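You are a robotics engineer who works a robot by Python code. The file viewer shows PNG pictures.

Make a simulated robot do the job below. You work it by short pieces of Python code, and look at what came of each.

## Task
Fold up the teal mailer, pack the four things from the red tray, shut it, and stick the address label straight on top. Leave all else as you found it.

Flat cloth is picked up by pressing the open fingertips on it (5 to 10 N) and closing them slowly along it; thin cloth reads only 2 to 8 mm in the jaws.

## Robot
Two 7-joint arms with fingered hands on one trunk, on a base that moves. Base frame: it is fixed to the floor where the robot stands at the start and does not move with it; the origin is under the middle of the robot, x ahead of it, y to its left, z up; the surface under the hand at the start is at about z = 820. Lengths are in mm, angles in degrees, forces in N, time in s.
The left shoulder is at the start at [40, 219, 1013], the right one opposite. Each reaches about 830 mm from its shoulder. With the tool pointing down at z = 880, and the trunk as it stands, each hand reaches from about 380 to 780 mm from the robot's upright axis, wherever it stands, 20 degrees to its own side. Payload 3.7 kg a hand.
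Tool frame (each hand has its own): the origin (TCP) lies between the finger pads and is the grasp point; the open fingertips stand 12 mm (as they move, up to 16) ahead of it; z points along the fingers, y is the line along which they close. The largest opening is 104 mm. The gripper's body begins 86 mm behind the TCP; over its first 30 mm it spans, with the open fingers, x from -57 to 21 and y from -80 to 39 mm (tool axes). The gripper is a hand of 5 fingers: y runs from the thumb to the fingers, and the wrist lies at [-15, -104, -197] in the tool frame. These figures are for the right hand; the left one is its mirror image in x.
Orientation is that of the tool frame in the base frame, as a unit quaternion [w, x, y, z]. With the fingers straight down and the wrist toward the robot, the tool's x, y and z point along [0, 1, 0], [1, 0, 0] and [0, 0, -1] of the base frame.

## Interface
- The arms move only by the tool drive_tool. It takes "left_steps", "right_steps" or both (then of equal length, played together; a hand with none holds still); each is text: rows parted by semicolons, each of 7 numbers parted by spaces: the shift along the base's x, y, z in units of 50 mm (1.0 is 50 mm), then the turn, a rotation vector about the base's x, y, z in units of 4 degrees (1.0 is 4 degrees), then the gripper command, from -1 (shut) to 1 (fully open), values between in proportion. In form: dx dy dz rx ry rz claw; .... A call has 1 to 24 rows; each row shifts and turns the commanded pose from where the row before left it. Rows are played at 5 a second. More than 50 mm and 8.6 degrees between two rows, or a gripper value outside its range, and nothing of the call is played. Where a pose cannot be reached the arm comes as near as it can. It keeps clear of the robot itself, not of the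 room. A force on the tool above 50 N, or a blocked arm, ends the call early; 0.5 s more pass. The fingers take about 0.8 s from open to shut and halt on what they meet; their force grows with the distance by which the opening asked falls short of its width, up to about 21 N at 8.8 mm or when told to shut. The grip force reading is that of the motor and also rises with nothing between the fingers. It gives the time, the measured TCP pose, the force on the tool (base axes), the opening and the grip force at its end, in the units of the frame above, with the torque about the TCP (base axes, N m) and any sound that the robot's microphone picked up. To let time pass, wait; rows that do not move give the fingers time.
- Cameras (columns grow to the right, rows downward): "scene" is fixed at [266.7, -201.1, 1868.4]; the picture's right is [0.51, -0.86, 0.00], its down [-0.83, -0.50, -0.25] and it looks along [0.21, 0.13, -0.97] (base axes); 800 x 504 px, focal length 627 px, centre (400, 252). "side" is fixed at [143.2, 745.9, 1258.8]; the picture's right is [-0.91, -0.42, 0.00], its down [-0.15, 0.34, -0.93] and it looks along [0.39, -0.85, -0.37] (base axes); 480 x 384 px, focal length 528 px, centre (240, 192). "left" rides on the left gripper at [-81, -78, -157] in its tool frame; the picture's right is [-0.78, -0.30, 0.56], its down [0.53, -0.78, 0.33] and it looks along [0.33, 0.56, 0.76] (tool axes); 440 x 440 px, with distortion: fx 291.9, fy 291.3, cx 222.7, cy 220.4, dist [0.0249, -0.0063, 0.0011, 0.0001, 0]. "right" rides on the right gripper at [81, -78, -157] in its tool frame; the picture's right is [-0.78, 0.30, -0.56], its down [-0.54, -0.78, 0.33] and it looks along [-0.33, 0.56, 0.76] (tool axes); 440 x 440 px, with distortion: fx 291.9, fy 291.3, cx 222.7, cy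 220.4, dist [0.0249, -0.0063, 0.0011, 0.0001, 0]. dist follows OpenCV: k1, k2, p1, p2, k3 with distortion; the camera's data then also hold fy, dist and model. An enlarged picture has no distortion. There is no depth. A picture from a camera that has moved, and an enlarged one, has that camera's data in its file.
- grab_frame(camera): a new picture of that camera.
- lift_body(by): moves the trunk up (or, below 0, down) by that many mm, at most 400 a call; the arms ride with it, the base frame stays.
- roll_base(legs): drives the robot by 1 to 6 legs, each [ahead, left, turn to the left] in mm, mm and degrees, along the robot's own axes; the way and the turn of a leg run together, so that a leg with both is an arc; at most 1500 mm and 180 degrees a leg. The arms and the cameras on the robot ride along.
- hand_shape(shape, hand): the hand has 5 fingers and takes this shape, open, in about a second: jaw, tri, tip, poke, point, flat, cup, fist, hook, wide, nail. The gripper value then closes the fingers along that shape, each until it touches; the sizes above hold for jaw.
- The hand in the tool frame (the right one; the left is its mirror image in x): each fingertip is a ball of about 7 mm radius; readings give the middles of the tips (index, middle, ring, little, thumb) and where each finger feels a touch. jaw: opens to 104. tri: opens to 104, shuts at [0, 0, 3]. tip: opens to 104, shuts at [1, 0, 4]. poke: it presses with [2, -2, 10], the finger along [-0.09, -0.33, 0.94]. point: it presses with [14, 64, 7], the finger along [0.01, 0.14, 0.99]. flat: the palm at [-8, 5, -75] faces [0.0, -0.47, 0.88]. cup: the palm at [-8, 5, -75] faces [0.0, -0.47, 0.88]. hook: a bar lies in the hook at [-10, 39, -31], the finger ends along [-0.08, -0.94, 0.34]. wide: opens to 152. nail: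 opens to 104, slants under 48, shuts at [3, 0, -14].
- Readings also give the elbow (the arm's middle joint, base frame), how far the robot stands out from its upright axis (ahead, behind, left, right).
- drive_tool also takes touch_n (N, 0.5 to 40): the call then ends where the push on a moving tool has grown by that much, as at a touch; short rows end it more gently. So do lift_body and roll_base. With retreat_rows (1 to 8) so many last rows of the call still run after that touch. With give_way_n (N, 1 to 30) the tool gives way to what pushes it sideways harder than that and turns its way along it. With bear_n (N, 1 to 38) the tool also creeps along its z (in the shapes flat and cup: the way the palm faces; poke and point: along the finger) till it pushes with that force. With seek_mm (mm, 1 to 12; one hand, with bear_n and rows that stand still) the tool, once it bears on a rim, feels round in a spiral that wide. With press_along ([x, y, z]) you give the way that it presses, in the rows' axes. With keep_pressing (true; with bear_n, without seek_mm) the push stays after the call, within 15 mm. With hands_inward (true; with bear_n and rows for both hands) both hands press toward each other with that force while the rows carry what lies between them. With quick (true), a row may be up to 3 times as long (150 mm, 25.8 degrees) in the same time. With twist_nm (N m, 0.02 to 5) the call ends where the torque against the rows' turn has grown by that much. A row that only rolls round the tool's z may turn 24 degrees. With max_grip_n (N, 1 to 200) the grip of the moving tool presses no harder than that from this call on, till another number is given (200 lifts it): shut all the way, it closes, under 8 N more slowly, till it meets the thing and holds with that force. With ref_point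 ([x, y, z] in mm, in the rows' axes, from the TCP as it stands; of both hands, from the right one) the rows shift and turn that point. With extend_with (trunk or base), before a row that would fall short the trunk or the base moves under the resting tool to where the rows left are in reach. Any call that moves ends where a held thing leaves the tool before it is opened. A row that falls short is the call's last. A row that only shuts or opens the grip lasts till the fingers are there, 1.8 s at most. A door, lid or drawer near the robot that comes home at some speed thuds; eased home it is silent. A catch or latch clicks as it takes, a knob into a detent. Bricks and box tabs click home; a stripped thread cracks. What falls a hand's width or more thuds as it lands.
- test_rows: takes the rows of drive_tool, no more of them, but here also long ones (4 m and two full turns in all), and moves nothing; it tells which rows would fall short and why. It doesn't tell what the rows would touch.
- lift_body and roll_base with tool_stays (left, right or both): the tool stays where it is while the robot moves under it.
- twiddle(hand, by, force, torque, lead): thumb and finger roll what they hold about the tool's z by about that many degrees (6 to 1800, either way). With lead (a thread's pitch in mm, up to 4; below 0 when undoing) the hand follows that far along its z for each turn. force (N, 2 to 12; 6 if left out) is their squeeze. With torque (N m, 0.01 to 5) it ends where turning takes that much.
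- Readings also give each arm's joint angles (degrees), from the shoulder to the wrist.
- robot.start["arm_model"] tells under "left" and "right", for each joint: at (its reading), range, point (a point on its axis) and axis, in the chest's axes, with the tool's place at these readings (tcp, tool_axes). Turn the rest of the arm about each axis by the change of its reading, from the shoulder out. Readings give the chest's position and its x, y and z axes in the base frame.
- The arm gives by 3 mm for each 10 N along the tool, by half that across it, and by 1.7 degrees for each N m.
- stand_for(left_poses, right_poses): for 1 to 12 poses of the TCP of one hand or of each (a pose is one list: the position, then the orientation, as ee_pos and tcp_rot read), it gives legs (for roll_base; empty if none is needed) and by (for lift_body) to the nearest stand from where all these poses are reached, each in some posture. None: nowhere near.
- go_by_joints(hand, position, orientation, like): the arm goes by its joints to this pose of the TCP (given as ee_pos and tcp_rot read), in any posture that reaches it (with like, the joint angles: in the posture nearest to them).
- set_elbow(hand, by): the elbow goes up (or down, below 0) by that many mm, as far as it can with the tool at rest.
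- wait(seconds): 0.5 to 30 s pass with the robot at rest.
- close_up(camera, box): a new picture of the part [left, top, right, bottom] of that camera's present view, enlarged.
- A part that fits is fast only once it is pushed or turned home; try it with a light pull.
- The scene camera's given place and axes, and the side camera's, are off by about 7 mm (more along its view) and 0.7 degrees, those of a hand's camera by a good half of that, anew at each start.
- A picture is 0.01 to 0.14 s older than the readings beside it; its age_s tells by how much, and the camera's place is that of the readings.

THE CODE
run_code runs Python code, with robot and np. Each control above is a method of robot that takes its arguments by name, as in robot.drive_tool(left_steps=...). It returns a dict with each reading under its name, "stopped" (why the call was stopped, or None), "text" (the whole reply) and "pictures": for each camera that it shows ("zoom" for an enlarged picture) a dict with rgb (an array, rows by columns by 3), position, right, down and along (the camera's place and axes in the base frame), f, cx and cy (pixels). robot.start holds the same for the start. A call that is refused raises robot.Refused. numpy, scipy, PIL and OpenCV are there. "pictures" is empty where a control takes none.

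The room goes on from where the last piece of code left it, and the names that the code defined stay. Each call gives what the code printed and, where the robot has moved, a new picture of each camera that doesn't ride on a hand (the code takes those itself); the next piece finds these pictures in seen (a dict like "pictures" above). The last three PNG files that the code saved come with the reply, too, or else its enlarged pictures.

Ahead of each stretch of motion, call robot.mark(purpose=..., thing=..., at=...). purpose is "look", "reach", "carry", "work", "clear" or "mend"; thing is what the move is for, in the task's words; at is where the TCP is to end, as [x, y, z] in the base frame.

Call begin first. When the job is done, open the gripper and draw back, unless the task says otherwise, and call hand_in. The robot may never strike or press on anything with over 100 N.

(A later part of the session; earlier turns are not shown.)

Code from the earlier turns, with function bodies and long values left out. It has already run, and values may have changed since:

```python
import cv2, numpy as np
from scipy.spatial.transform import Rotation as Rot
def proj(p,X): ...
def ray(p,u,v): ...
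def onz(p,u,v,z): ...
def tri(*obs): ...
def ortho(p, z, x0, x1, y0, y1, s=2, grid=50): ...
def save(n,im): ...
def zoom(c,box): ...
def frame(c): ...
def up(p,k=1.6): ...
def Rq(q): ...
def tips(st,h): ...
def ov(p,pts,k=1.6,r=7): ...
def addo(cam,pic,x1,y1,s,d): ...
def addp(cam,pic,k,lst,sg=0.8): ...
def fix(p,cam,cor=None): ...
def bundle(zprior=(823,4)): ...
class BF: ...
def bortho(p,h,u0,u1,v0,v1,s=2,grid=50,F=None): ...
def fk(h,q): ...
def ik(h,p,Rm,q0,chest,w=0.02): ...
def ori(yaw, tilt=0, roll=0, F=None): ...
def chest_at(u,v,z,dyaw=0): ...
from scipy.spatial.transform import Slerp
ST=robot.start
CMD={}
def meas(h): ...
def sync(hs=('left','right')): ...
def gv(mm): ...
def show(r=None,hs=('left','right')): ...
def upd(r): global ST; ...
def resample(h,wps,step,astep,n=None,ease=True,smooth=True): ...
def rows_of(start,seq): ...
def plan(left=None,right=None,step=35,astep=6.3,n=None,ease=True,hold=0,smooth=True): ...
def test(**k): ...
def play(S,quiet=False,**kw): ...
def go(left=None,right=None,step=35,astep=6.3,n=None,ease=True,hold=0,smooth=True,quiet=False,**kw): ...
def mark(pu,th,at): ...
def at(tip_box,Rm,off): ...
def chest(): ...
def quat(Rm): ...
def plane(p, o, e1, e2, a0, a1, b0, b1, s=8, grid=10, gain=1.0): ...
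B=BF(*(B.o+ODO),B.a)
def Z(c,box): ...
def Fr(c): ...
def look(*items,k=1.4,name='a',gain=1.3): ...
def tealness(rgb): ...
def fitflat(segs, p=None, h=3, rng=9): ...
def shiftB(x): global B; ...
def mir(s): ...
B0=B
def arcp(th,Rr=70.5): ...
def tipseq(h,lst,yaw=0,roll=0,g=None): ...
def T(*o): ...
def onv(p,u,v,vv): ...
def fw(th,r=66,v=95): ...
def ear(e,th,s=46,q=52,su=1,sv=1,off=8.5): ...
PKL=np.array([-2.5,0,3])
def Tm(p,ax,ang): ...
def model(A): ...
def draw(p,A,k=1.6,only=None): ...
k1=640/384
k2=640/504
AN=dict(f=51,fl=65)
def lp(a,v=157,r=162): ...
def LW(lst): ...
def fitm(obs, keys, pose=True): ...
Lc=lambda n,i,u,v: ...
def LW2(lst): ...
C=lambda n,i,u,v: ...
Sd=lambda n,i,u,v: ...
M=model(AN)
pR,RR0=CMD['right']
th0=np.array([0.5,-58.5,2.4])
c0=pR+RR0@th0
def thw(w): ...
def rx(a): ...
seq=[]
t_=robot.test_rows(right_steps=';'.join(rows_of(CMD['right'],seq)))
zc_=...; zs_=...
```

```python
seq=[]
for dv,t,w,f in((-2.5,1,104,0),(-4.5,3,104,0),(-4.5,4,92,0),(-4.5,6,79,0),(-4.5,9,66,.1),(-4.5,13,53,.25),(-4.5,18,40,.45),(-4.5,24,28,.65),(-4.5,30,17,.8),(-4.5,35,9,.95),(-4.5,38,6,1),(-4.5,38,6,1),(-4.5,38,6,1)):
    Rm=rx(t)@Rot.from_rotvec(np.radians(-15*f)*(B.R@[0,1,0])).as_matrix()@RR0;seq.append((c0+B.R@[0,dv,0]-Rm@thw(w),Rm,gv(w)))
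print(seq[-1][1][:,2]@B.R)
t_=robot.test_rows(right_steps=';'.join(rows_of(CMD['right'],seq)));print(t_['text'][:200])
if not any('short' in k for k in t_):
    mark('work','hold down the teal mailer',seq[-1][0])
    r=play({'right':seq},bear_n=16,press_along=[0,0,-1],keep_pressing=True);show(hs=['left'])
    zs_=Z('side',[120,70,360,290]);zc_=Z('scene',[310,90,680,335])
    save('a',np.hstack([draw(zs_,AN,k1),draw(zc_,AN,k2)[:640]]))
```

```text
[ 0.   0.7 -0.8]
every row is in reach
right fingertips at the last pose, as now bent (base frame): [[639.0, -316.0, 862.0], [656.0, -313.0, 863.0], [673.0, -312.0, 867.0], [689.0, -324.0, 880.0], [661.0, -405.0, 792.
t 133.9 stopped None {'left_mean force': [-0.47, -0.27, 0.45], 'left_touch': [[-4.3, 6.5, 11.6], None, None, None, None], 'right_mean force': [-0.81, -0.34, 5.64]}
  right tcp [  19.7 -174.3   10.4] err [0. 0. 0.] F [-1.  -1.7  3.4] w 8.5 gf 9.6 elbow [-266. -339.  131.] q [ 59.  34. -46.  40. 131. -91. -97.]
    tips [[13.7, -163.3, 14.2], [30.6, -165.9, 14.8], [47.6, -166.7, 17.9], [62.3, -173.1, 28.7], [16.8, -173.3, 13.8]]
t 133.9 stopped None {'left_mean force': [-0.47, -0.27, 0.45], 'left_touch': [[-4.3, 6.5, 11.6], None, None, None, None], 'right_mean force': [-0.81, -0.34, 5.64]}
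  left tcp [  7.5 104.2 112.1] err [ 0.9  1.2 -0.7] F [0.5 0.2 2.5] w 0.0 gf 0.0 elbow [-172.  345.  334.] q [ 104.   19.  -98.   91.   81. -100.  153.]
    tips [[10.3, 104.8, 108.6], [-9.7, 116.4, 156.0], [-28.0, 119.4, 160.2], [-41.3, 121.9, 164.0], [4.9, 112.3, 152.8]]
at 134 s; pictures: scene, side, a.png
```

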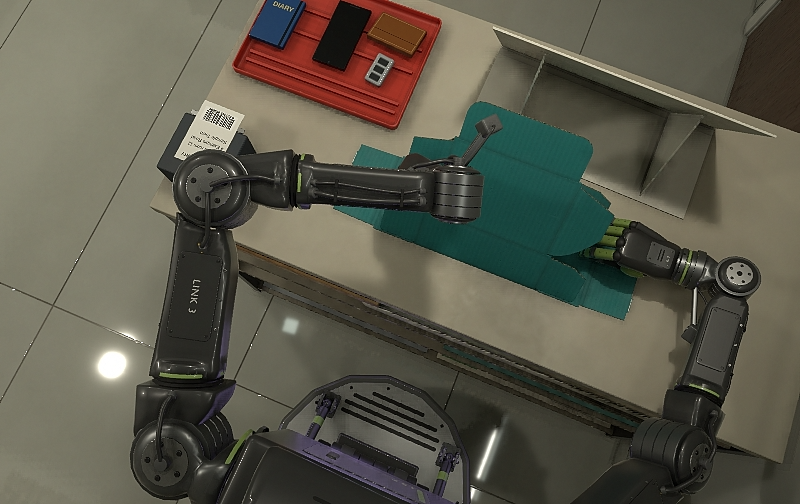

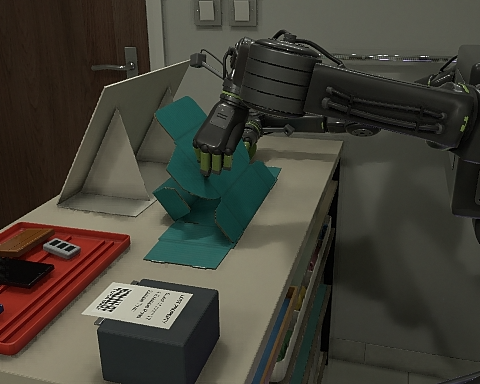

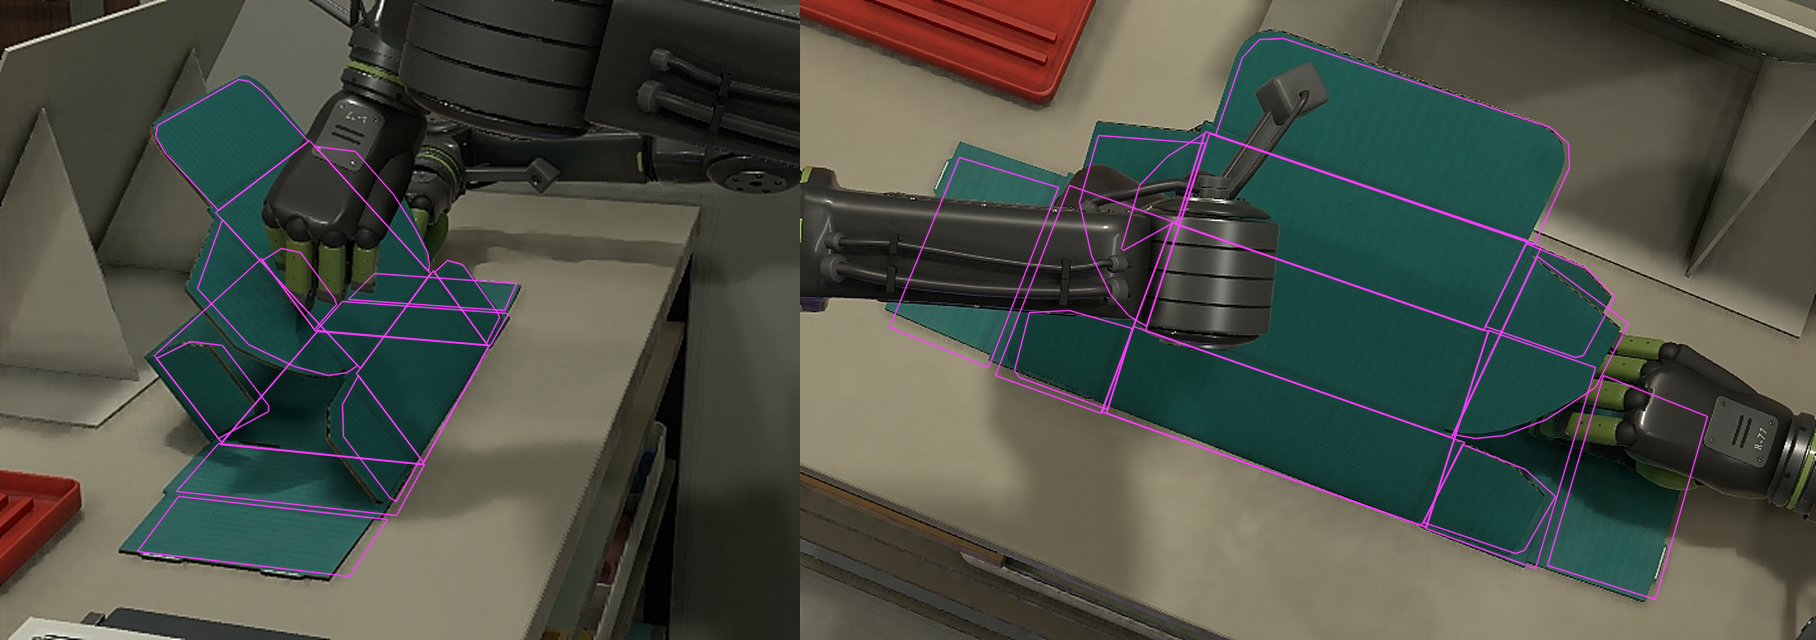

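```python
r=go(right=[(None,None)],n=5,bear_n=14,press_along=[0,0,-1],keep_pressing=True)
shiftB([2.5,2,-1.35]);sync(['left'])
c=B.l(CMD['left'][0]+CMD['left'][1]@PKL);r0=np.hypot(c[0]+71.7,c[2]-1.5);a0=180-np.degrees(np.arctan2(c[2]-1.5,c[0]+71.7));print(c,r0,a0)
Rs=CMD['left'][1]
def ry(a): return Rot.from_rotvec(np.radians(a)*(B.R@[0,1,0])).as_matrix()
w=[(at(lp(a,c[1],r0+dr),ry(t)@Rs,PKL),ry(t)@Rs) for a,t,dr in((133,2,0),(142,6,0),(151,10,0))]
t_=test(left=w)
if not any('short' in k for k in t_):
    mark('work','back wall of the teal mailer',w[-1][0])
    go(left=w,step=12,hold=3);show(hs=['right'])
    zs_=Z('side',[120,110,330,290]);zc_=Z('scene',[310,70,680,335])
    AN.update(b=150,lid=7,wl=-20)
    save('a',np.hstack([draw(zs_,AN,k1),draw(zc_,AN,k2)[:640]]))
```

```text
t 135.4 stopped None {'left_mean force': [-0.4, -0.53, 0.74], 'left_touch': [[-5.5, 5.0, 9.1], None, None, None, None], 'right_mean force': [-1.84, 0.96, 15.25], 'right_touch': [None, None, None, None, [4.4, -4.9, 9.9]]}
  right tcp [  19.6 -171.7   15.8] err [0. 0. 0.] F [-3.4  3.6 19.9] w 7.8 gf 0.1 elbow [-265. -337.  135.] q [ 59.  33. -46.  40. 132. -92. -97.]
    tips [[13.3, -161.2, 19.1], [30.2, -162.1, 19.4], [47.5, -164.0, 23.6], [62.1, -170.5, 34.3], [17.4, -172.8, 12.8]]
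[  3.4 101.  109.4] 131.49304124379333 124.85371023811699
3 rows: every row is in reach
left fingertips at the last pose, as now bent (base frame): [[633.0, -84.0, 885.0], [619.0, -73.0, 934.0], [602.0, -74.0, 940.0], [590.0, -73.0, 947.0], [634.0, -75.0, 928.0]]
t 138.0 stopped None {'left_mean force': [-1.77, -0.21, 9.43], 'left_touch': [[-4.7, 4.8, 11.0], None, None, None, None], 'right_mean force': [1.15, -4.53, 8.53], 'right_touch': [None, None, [-30.1, 43.4, -39.8], None, [3.5, 1.2, 7.0]]}
  left tcp [ 42.2 101.1  71.9] err [ 1.4 -1.3  4. ] F [-1. -1. 10.] w 0.0 gf 0.0 elbow [-172.  301.  303.] q [ 98.  12. -98.  69.  83. -99. 137.]
    tips [[44.4, 102.0, 68.6], [32.3, 112.9, 118.1], [14.9, 115.4, 125.3], [2.4, 117.6, 131.3], [46.2, 109.1, 112.5]]
t 138.0 stopped None {'left_mean force': [-1.77, -0.21, 9.43], 'left_touch': [[-4.7, 4.8, 11.0], None, None, None, None], 'right_mean force': [1.15, -4.53, 8.53], 'right_touch': [None, None, [-30.1, 43.4, -39.8], None, [3.5, 1.2, 7.0]]}
  right tcp [  19.8 -178.1   11.5] err [-1.4 -4.8 -4.3] F [ 0.1 -6.9 12.6] w 5.5 gf 1.3 elbow [-258. -346.  134.] q [ 59.  33. -46.  39. 131. -92. -98.]
    tips [[13.3, -167.7, 14.7], [30.7, -168.5, 14.8], [47.5, -170.3, 18.4], [62.3, -175.9, 29.9], [19.7, -177.9, 14.2]]
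at 138 s; pictures: scene, side, a.png
```

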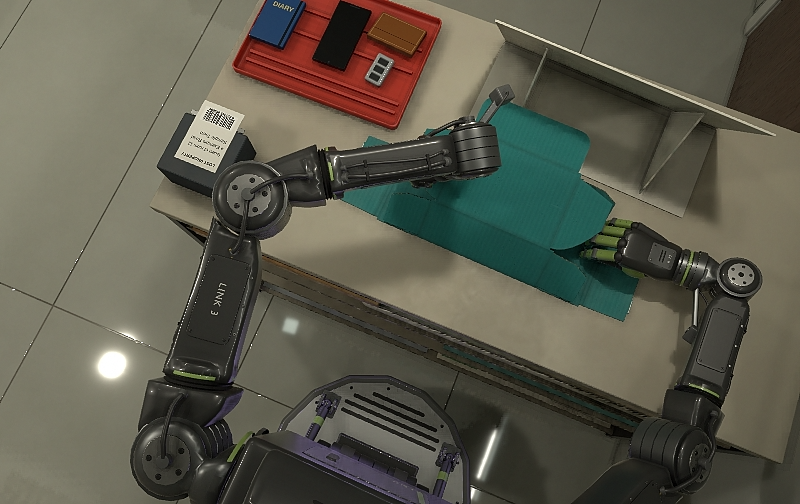

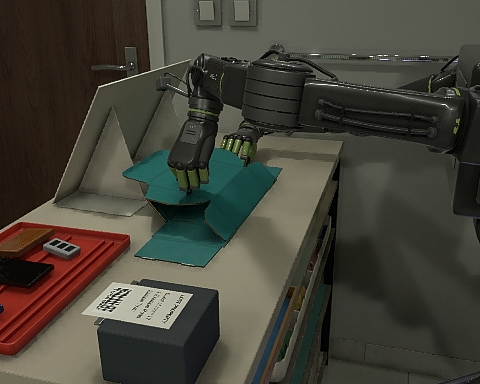

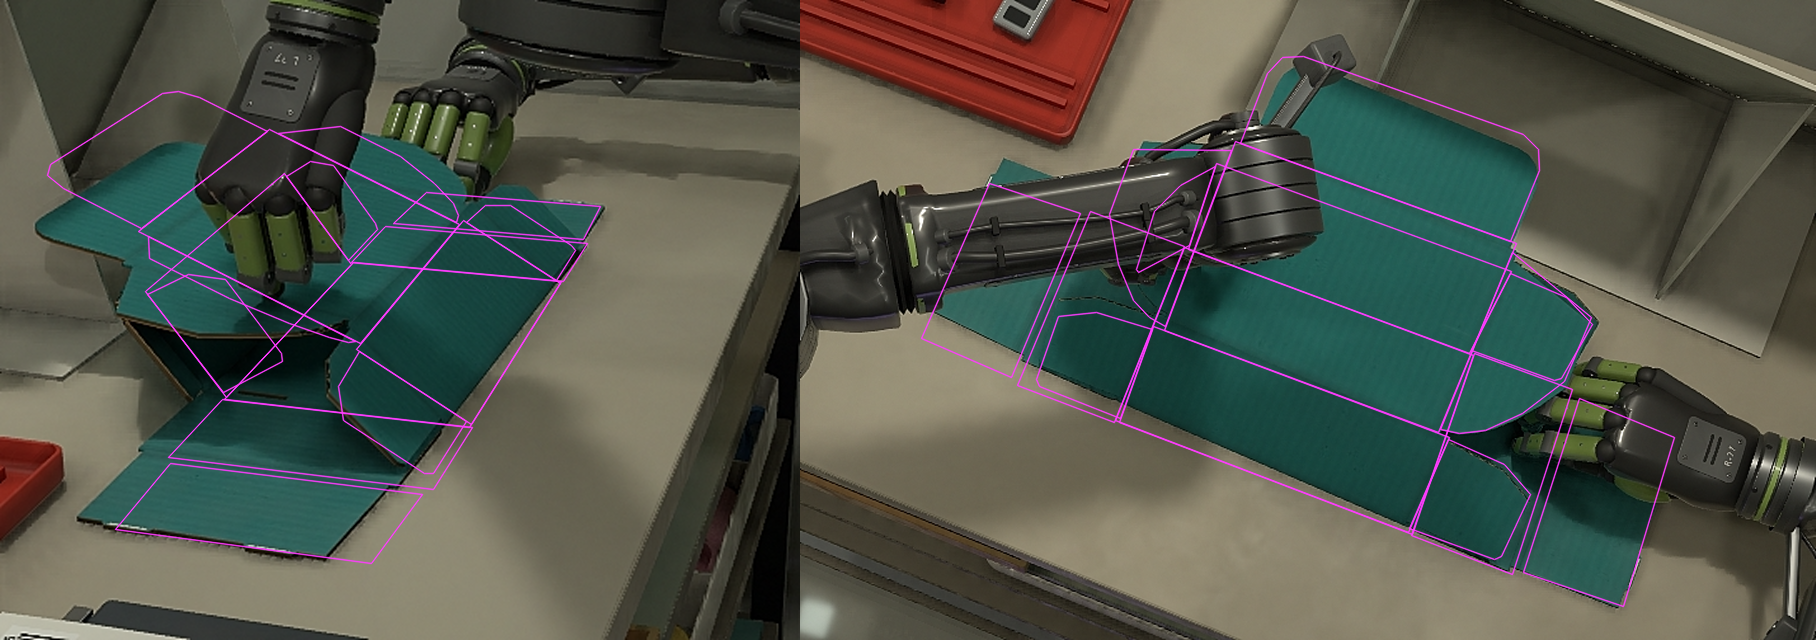

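```python
zs_=Z('side',[50,110,300,310]);zc_=Z('scene',[320,20,700,335]);zl_=Z('left',[0,0,440,440])
save('a',np.clip(up(zs_,2.4)*1.3,0,255));save('b',np.clip(up(zc_,1.8)*1.3,0,255));save('c',np.clip(up(zl_,1.8)*1.4,0,255))
```

```text
at 138 s; pictures: a.png, b.png, c.png
```

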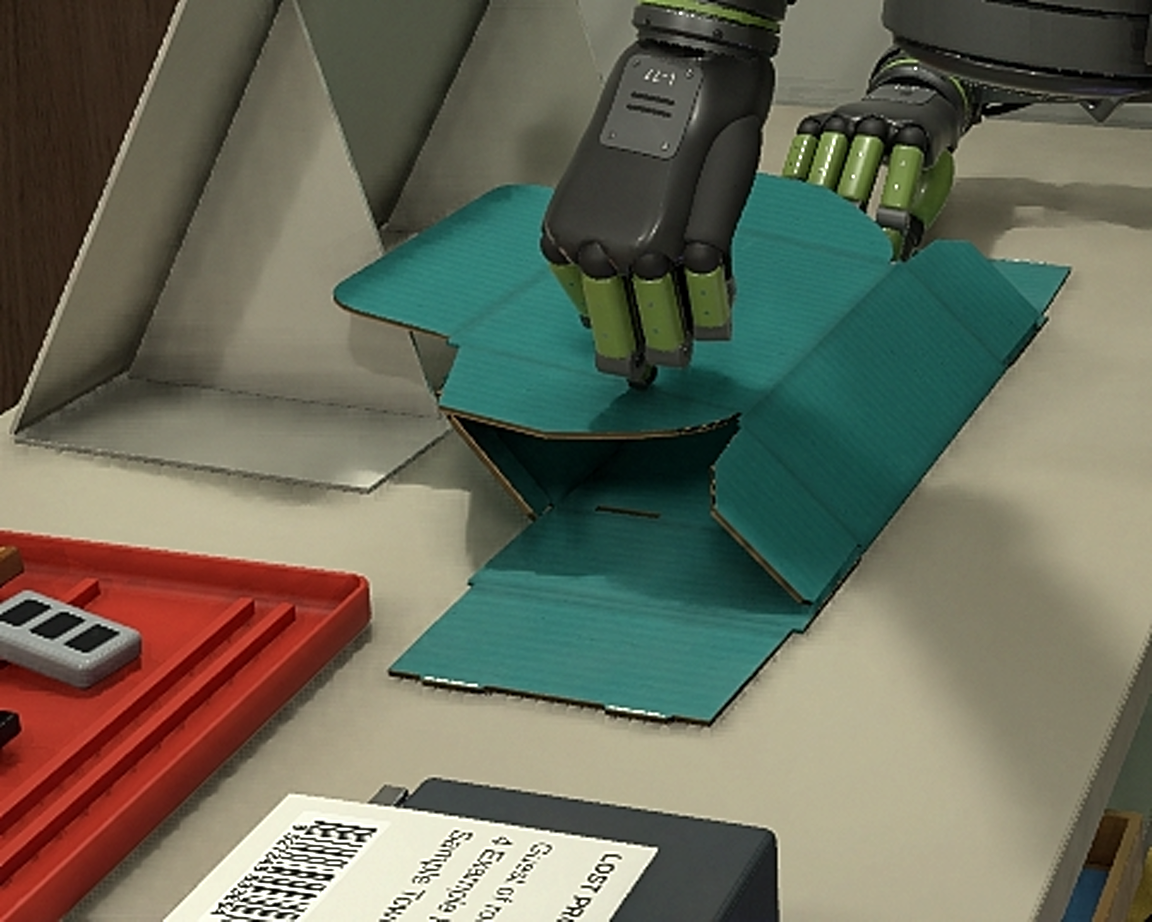

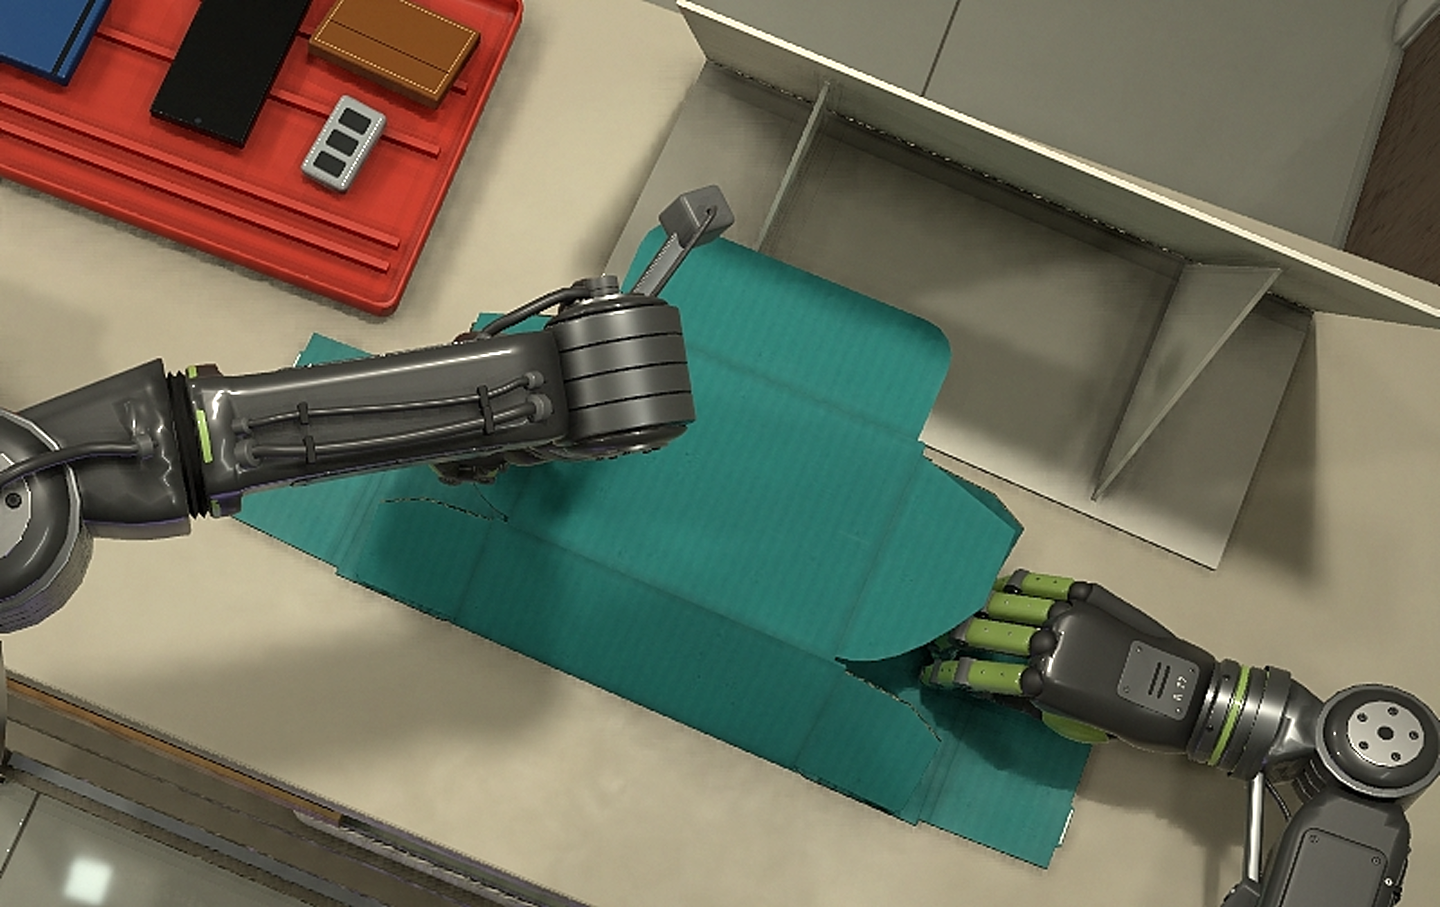

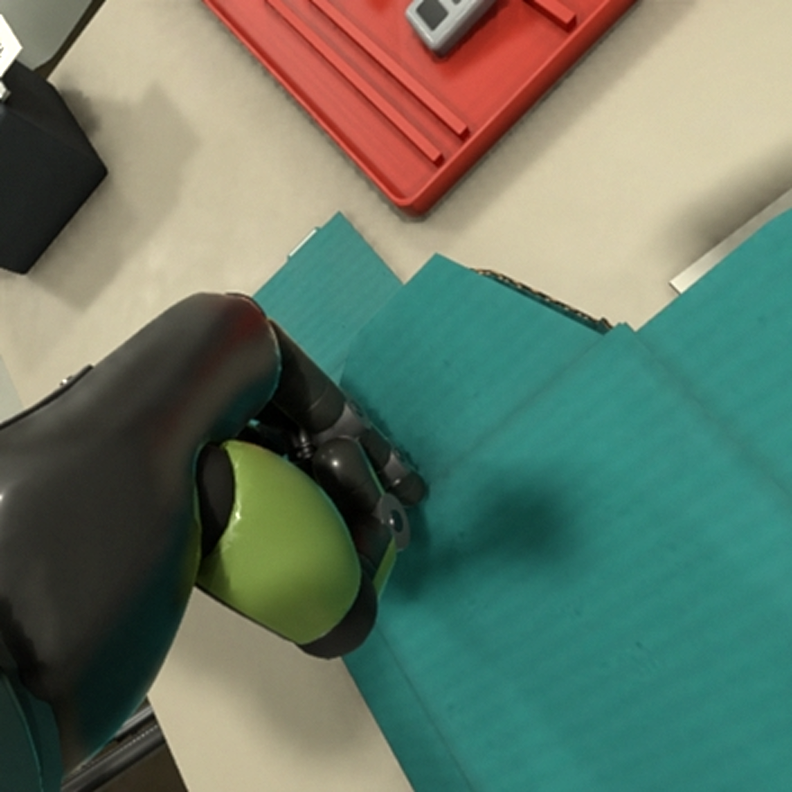

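```python
AN.update(b=134,lid=38,wl=0,fl=15,f=50)
fitm([C('il',1,314,333),C('ir',2,1047,867),C('ol',2,336,572),C('or',2,917,823),C('br',3,939,741),C('lid',2,919,443),C('wl',5,479,313),C('bl',3,386,501),C('fr',3,1023,529),
 Sd('il',1,389,671),Sd('il',2,712,721),Sd('bl',3,714,510),Sd('lid',1,447,341),Sd('wl',5,441,406),Sd('ir',2,1070,267),Sd('fl',4,531,512)],['b','lid','wl','f','fl','bl','br'])
show();print(B.o,B.a)
sc=Fr('scene');print('stand corner moved',onz(sc,496,20,1086)-onz(sc,493,27,1086))
```

```text
shift [10.1 -0.1 -2.5] {'b': 135.4, 'lid': 37.7, 'wl': -1.9, 'f': 50.3, 'fl': 28.6, 'bl': -1.8, 'br': -2.2} res [-0.1, 0.6, -0.4, 0.0, 0.8, 1.5, -0.7, 0.2, 1.7, 0.1, 3.3, 1.2, 0.3, 0.1, -3.1, 0.7, 0.5, -0.5, -0.5, 1.3, -0.9, 1.7, -0.4, 0.4, 0.5, 0.0, -1.5, -0.1, -1.5, 1.0, 0.2, 0.3]
t 138.0 stopped None {'left_mean force': [-1.77, -0.21, 9.43], 'left_touch': [[-4.7, 4.8, 11.0], None, None, None, None], 'right_mean force': [1.15, -4.53, 8.53], 'right_touch': [None, None, [-30.1, 43.4, -39.8], None, [3.5, 1.2, 7.0]]}
  left tcp [ 27.6 102.5  71.9] err [ 1.5 -1.2  4. ] F [-0.9 -1.  10. ] w 0.0 gf 0.0 elbow [-195.  293.  303.] q [ 98.  12. -98.  69.  83. -99. 137.]
    tips [[29.7, 103.5, 68.6], [17.2, 113.9, 118.1], [-0.3, 115.6, 125.3], [-12.9, 117.2, 131.3], [31.3, 110.7, 112.5]]
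  right tcp [  17.6 -177.4   11.5] err [-1.2 -4.9 -4.3] F [ 0.4 -6.9 12.6] w 5.5 gf 1.3 elbow [-252. -357.  134.] q [ 59.  33. -46.  39. 131. -92. -98.]
    tips [[10.7, -167.3, 14.7], [28.1, -167.3, 14.8], [44.9, -168.4, 18.4], [60.0, -173.3, 29.9], [17.5, -177.2, 14.2]]
[ 616.  -191.   818.3] 6.362100880384894
stand corner moved [12.3  1.7  0. ]
at 138 s; pictures: none, as the robot has not moved
```

```python
def lidp(th,lam,s,v,off=9):
    a=np.radians(th);b=np.radians(th+lam)
    return (-71.7-75.6*np.cos(a)-s*np.cos(b)-off*np.sin(b),v,1.5+75.6*np.sin(a)+s*np.sin(b)-off*np.cos(b))
w=LW2([(lidp(135,20,48,105),82,-15,-6),(lidp(122,14,55,120),85,-22,-6),(lidp(108,13,68,140),88,-38,-5),(lidp(92,12,78,154),90,-52,-3),(lidp(76,10,82,158),90,-56,0),(lidp(60,8,80,160),90,-56,0),((-140,195,110),90,-56,0)])
t_=test(left=w)
if not any('short' in k for k in t_):
    mark('clear','lid of the teal mailer',w[-1][0])
    go(left=w,step=25,hold=2);show(hs=['right'])
    zs_=Z('side',[120,70,360,290]);zc_=Z('scene',[310,105,670,345])
    save('a',np.clip(up(zs_,2.4)*1.3,0,255));save('b',np.clip(up(zc_,1.8)*1.3,0,255))
```

```text
14 rows: every row is in reach
left fingertips at the last pose, as now bent (base frame): [[455.0, -11.0, 929.0], [440.0, 27.0, 962.0], [424.0, 30.0, 968.0], [411.0, 33.0, 974.0], [456.0, 24.0, 957.0]]
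t 142.8 stopped None {'left_mean force': [0.39, -0.03, -0.35], 'right_mean force': [-1.14, 4.69, 13.72], 'right_touch': [None, None, None, None, [3.9, -13.6, 12.5]]}
  left tcp [-140.9  198.1  112.6] err [1.6 0.6 0.9] F [-0.2 -0.4  0.2] w 0.0 gf 0.0 elbow [-351.  518.  268.] q [ 92.  63. -83. 116. 107. -83. 142.]
    tips [[-138.0, 196.1, 109.4], [-148.8, 235.5, 142.8], [-165.7, 240.6, 149.8], [-177.8, 245.1, 155.2], [-134.9, 230.1, 138.3]]
t 142.8 stopped None {'left_mean force': [0.39, -0.03, -0.35], 'right_mean force': [-1.14, 4.69, 13.72], 'right_touch': [None, None, None, None, [3.9, -13.6, 12.5]]}
  right tcp [  18.9 -171.6   23.4] err [0.1 0.9 7.6] F [-0.9  2.6 12.9] w 7.0 gf 0.0 elbow [-256. -357.  133.] q [ 59.  34. -45.  42. 131. -91. -95.]
    tips [[11.9, -161.5, 26.7], [28.0, -160.8, 27.5], [46.0, -162.1, 31.8], [61.2, -167.5, 41.9], [19.9, -178.2, 13.6]]
at 143 s; pictures: scene, side, a.png, b.png
```

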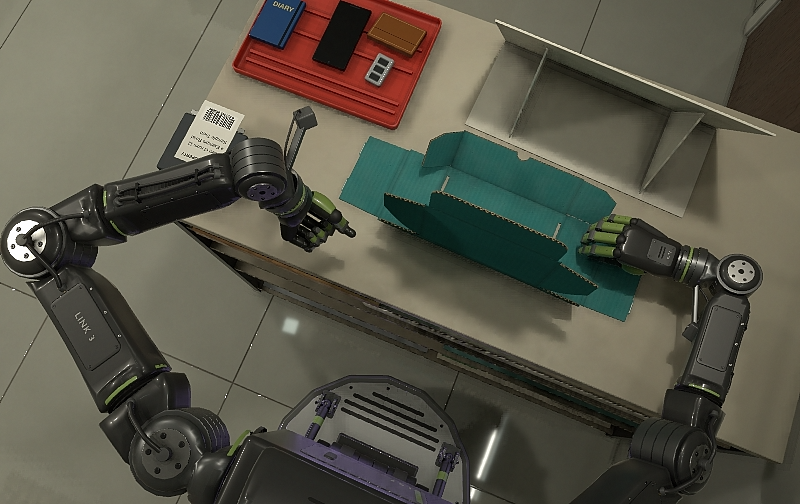

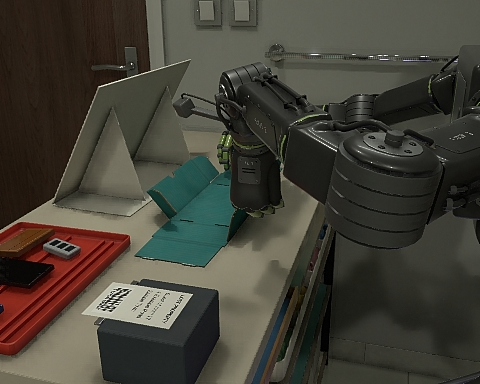

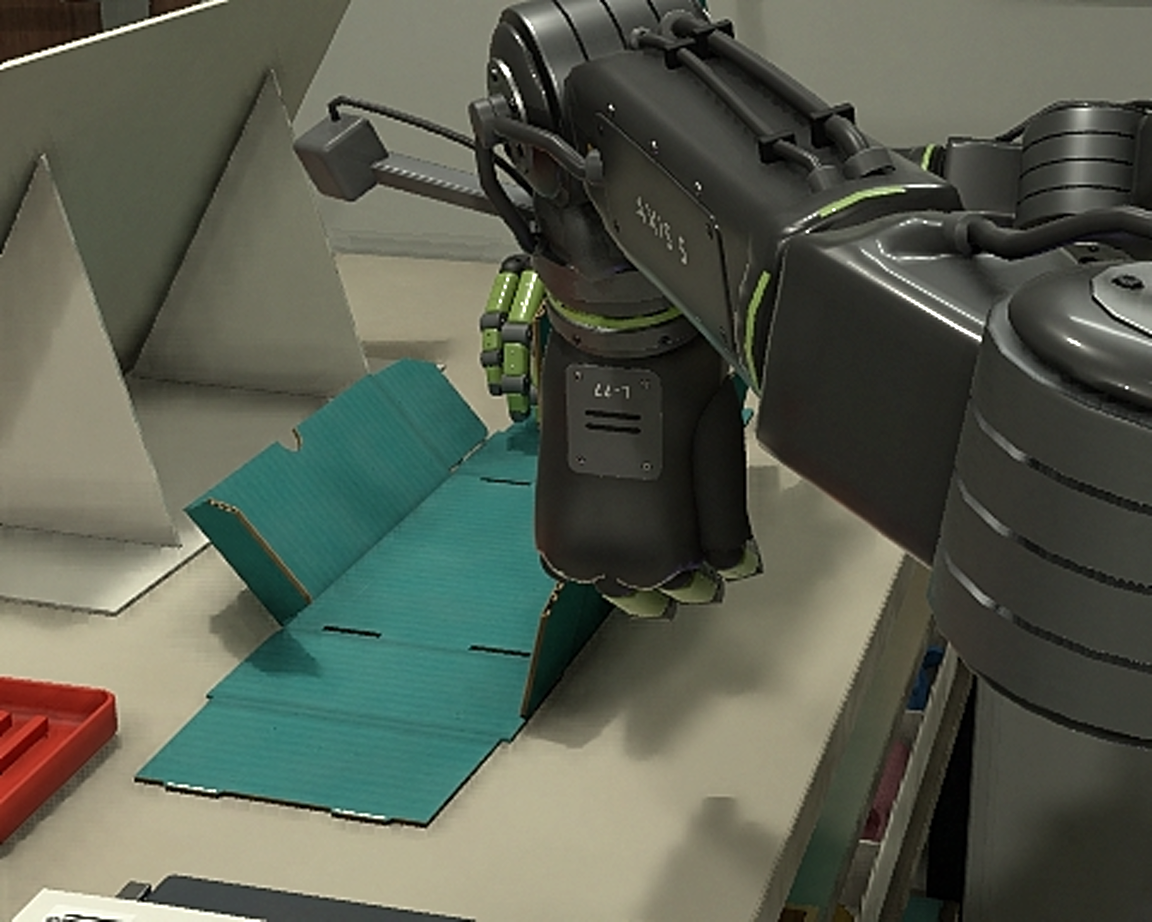

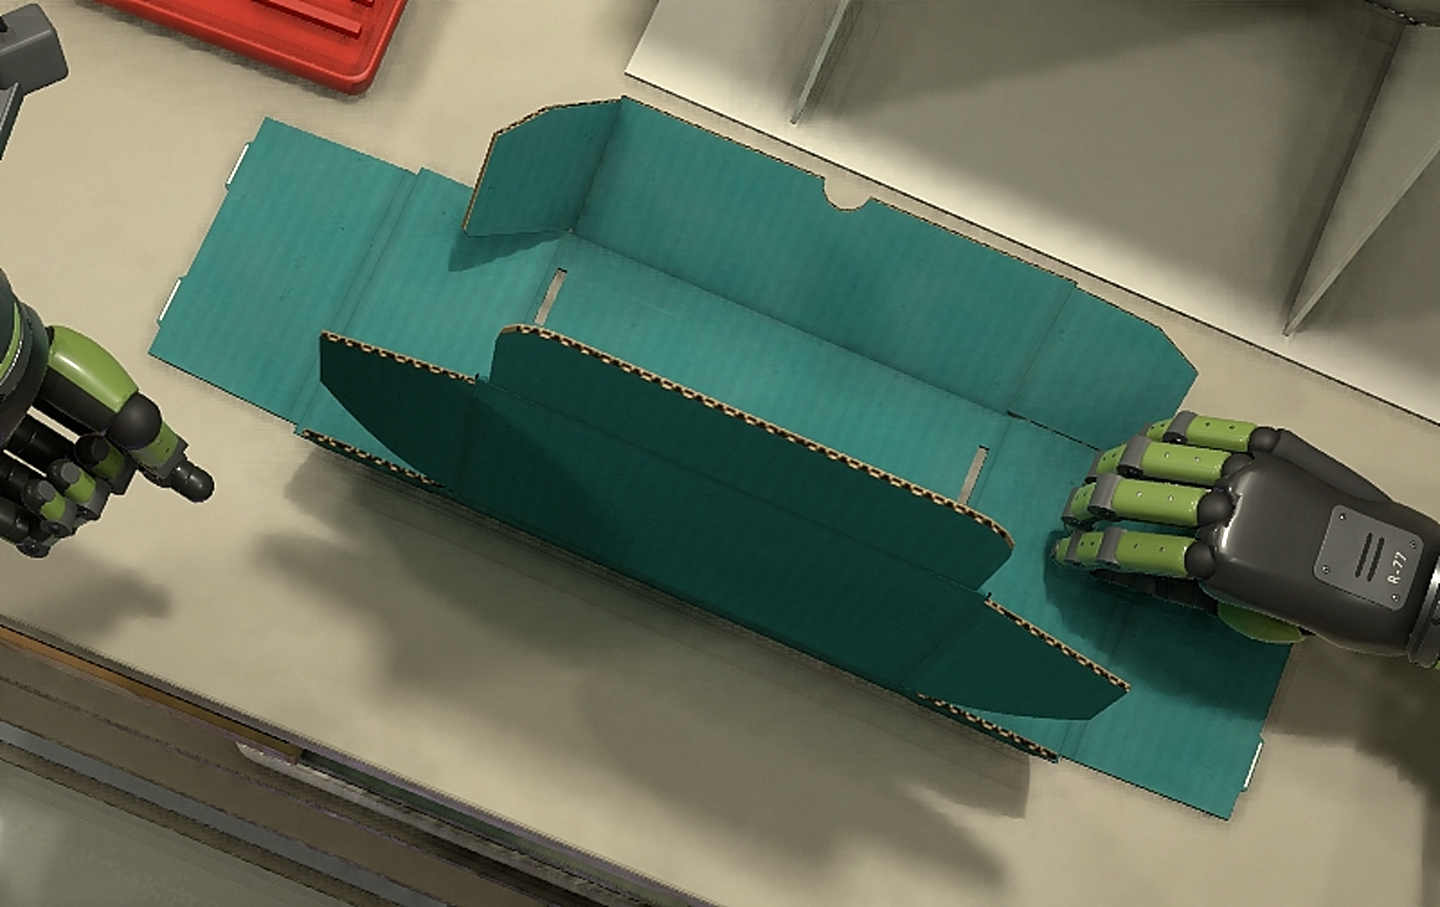

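```python
AN.update(b=72,lid=15,wl=3,fl=45,f=50)
fitm([C('il',1,266,118),C('il',2,149,352),C('ir',2,1228,819),C('br',3,1056,758),C('lid',2,987,596),C('lid',1,478,376),C('wl',5,321,335),C('wr',5,1129,689),C('bl',3,303,432),C('fr',3,1196,372),C('f',1,622,97),C('f',2,1076,282),C('fl',3,493,137),
 Sd('il',1,135,777),Sd('il',2,428,823),Sd('bl',3,543,617),Sd('f',1,186,509),Sd('fl',3,238,511),Sd('fl',4,308,598)],['b','lid','wl','wr','f','fl','bl','br'])
print(B.o,B.a)
M=model(AN);print(M['lid'],M['wl'],M['tuck'][3])
```

```text
shift [-0.2 -0.9 -0.1] {'b': 72.3, 'lid': 23.5, 'wl': 2.8, 'wr': 0.1, 'f': 49.8, 'fl': 50.2, 'bl': 3.2, 'br': 2.7} res [-0.7, -0.2, -0.7, 0.9, -1.2, -0.2, -0.2, -0.1, 1.0, -0.1, 1.0, 1.1, 0.5, 0.3, 0.8, 0.2, 0.1, -0.1, 0.1, 0.6, -0.0, -0.2, -0.7, 0.5, 0.5, 0.3, -0.7, 1.1, -1.0, 1.3, 0.2, -0.2, -0.7, -1.0, -0.1, 0.3, -0.4, -0.3]
[ 615.9 -192.   818.3] 6.292334238393628
[[ -94.7  102.6   73.5]
 [ -80.4  102.6  213. ]
 [ -80.4 -102.6  213. ]
 [ -94.7 -102.6   73.5]] [[-94.4 102.6  76.2]
 [-93.5 116.   78.1]
 [-91.9 132.   86. ]
 [-89.  150.9 105.8]
 [-84.9 168.9 136.6]
 [-80.1 168.9 183.3]
 [-81.1 102.6 206.5]] [-73.4  79.  281.6]
at 143 s; pictures: none, as the robot has not moved
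```

```python
def wallori(th,roll,yaw=0):
    t=np.radians(th);y=np.array([np.sin(t),0,-np.cos(t)]);z0=-np.array([np.cos(t),0,np.sin(t)]);r_=np.radians(roll)
    z=np.cos(r_)*z0+np.sin(r_)*np.array([0,1,0]);return B.R@Rot.from_euler('z',yaw,degrees=True).as_matrix()@np.c_[np.cross(y,z),y,z]
def wallp(th,r,v): t=np.radians(th);return np.array([71.7+r*np.cos(t),v,1.5+r*np.sin(t)])
sync()
RP=wallori(68,42);pP=B.w(wallp(54,58,-48))
Rw=[(B.w([22,-178,65]),ori(80,30),30),(B.w([60,-150,115]),Rot.from_matrix(RP).as_matrix()@np.eye(3),38),(pP-RP[:,2]*45,RP,38),(pP,RP,38)]
Rm_=Slerp([0,1],Rot.from_matrix([ori(80,30),RP]))(0.65).as_matrix();Rw[1]=(Rw[1][0],Rm_,38)
t_=test(right=Rw[:3]);t_=test(right=Rw)
q,er,pts=ik('right',pP,RP,np.array(ST['right_joint angles']),chest());print(q,er,B.l(pts[3]),B.l(pts[5]))
if not any('short' in k for k in t_):
    mark('reach','front wall of the teal mailer',pP)
    go(right=Rw[:3],hold=1)
    look(('right',[60,60,400,400]),('scene',[440,110,660,300]))
```

```text
23 rows: every row is in reach
right fingertips at the last pose, as now bent (base frame): [[750.0, -251.0, 886.0], [747.0, -263.0, 876.0], [747.0, -279.0, 867.0], [750.0, -298.0, 865.0], [730.0, -259.0, 891.0]]
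25 rows: every row is in reach
right fingertips at the last pose, as now bent (base frame): [[735.0, -222.0, 854.0], [732.0, -235.0, 845.0], [731.0, -251.0, 836.0], [735.0, -270.0, 834.0], [715.0, -230.0, 860.0]]
[ 72.9  24.3 -61.4  55.4  86.2 -64.7  44.7] 0.0434066132170813 [-208.5 -305.1  182.3] [  60.1 -191.2  214.1]
t 148.1 stopped None {'right_touch': [None, None, [-30.5, 30.9, 4.2], [-45.6, 30.2, -5.3], None]}
  right tcp [117.9 -79.7  70.3] err [-0.4 -1.6 -9.1] F [0.2 0.3 1.6] w 38.2 gf 0.0 elbow [-205. -319.  220.] q [ 81.  27. -73.  50. 100. -64.  39.]
    tips [[142.1, -71.8, 62.0], [137.0, -85.4, 50.0], [135.7, -100.1, 43.2], [137.8, -118.7, 41.2], [92.5, -77.4, 78.0]]
at 148 s; pictures: scene, side, a.png
```

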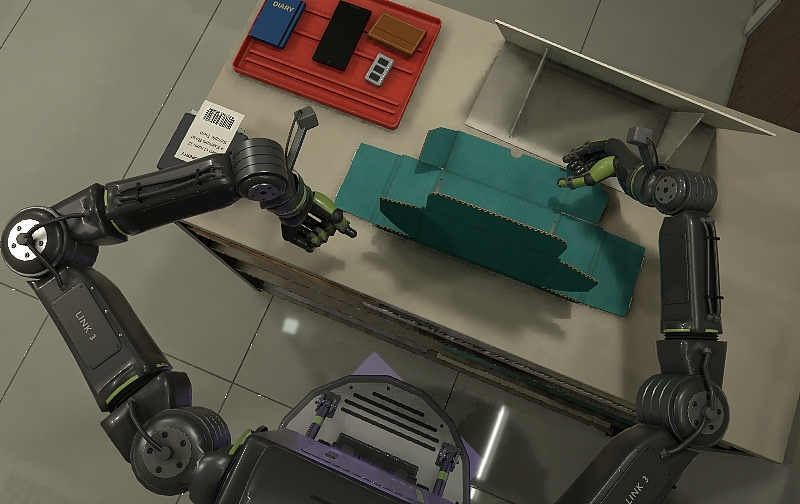

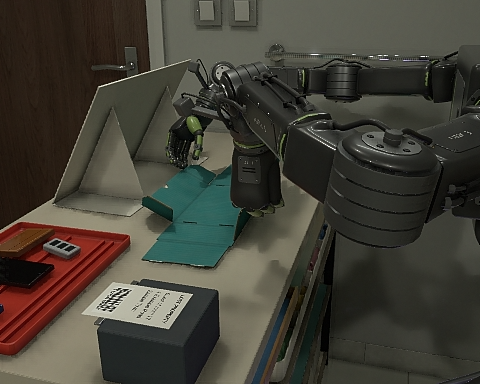

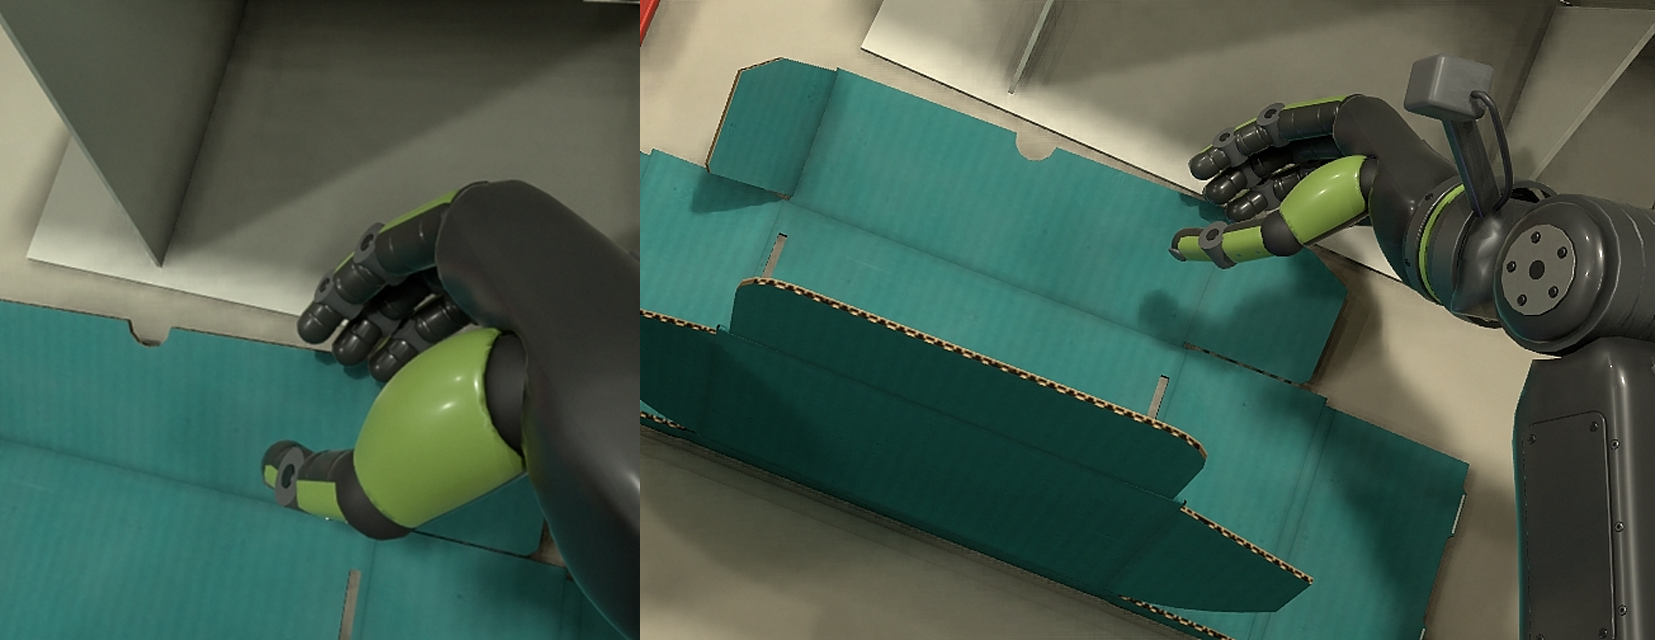

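```python
a=Z('scene',[300,320,460,420]);save('a',up(a,1.4))
zs_=Z('side',[110,110,310,290]);zc_=Z('scene',[310,105,670,345])
save('b',np.clip(up(zc_,1.8)*1.3,0,255));save('c',np.clip(up(zs_,2.4)*1.3,0,255));print(ST['text'][-400:])
```

```text
: [81.0, 26.7, -73.3, 49.6, 100.4, -63.5, 38.7]
right_elbow: [447.5, -531.6, 1037.9]
right joints allow a turn about the tool's z of: [40.0, -50.0]
trunk travel left (down, up): [-316.0, 155.0]
robot x, y, heading: [75.1, -231.5, 7.4]
stands out: [723.0, 391.0, 563.0, 415.0]
chest position: [77.1, -229.3, 1079.1]
chest axes: [[0.9915, 0.13, -0.002], [-0.13, 0.9915, -0.0004], [0.0019, 0.0007, 1.0]]
at 148 s; pictures: a.png, b.png, c.png
```

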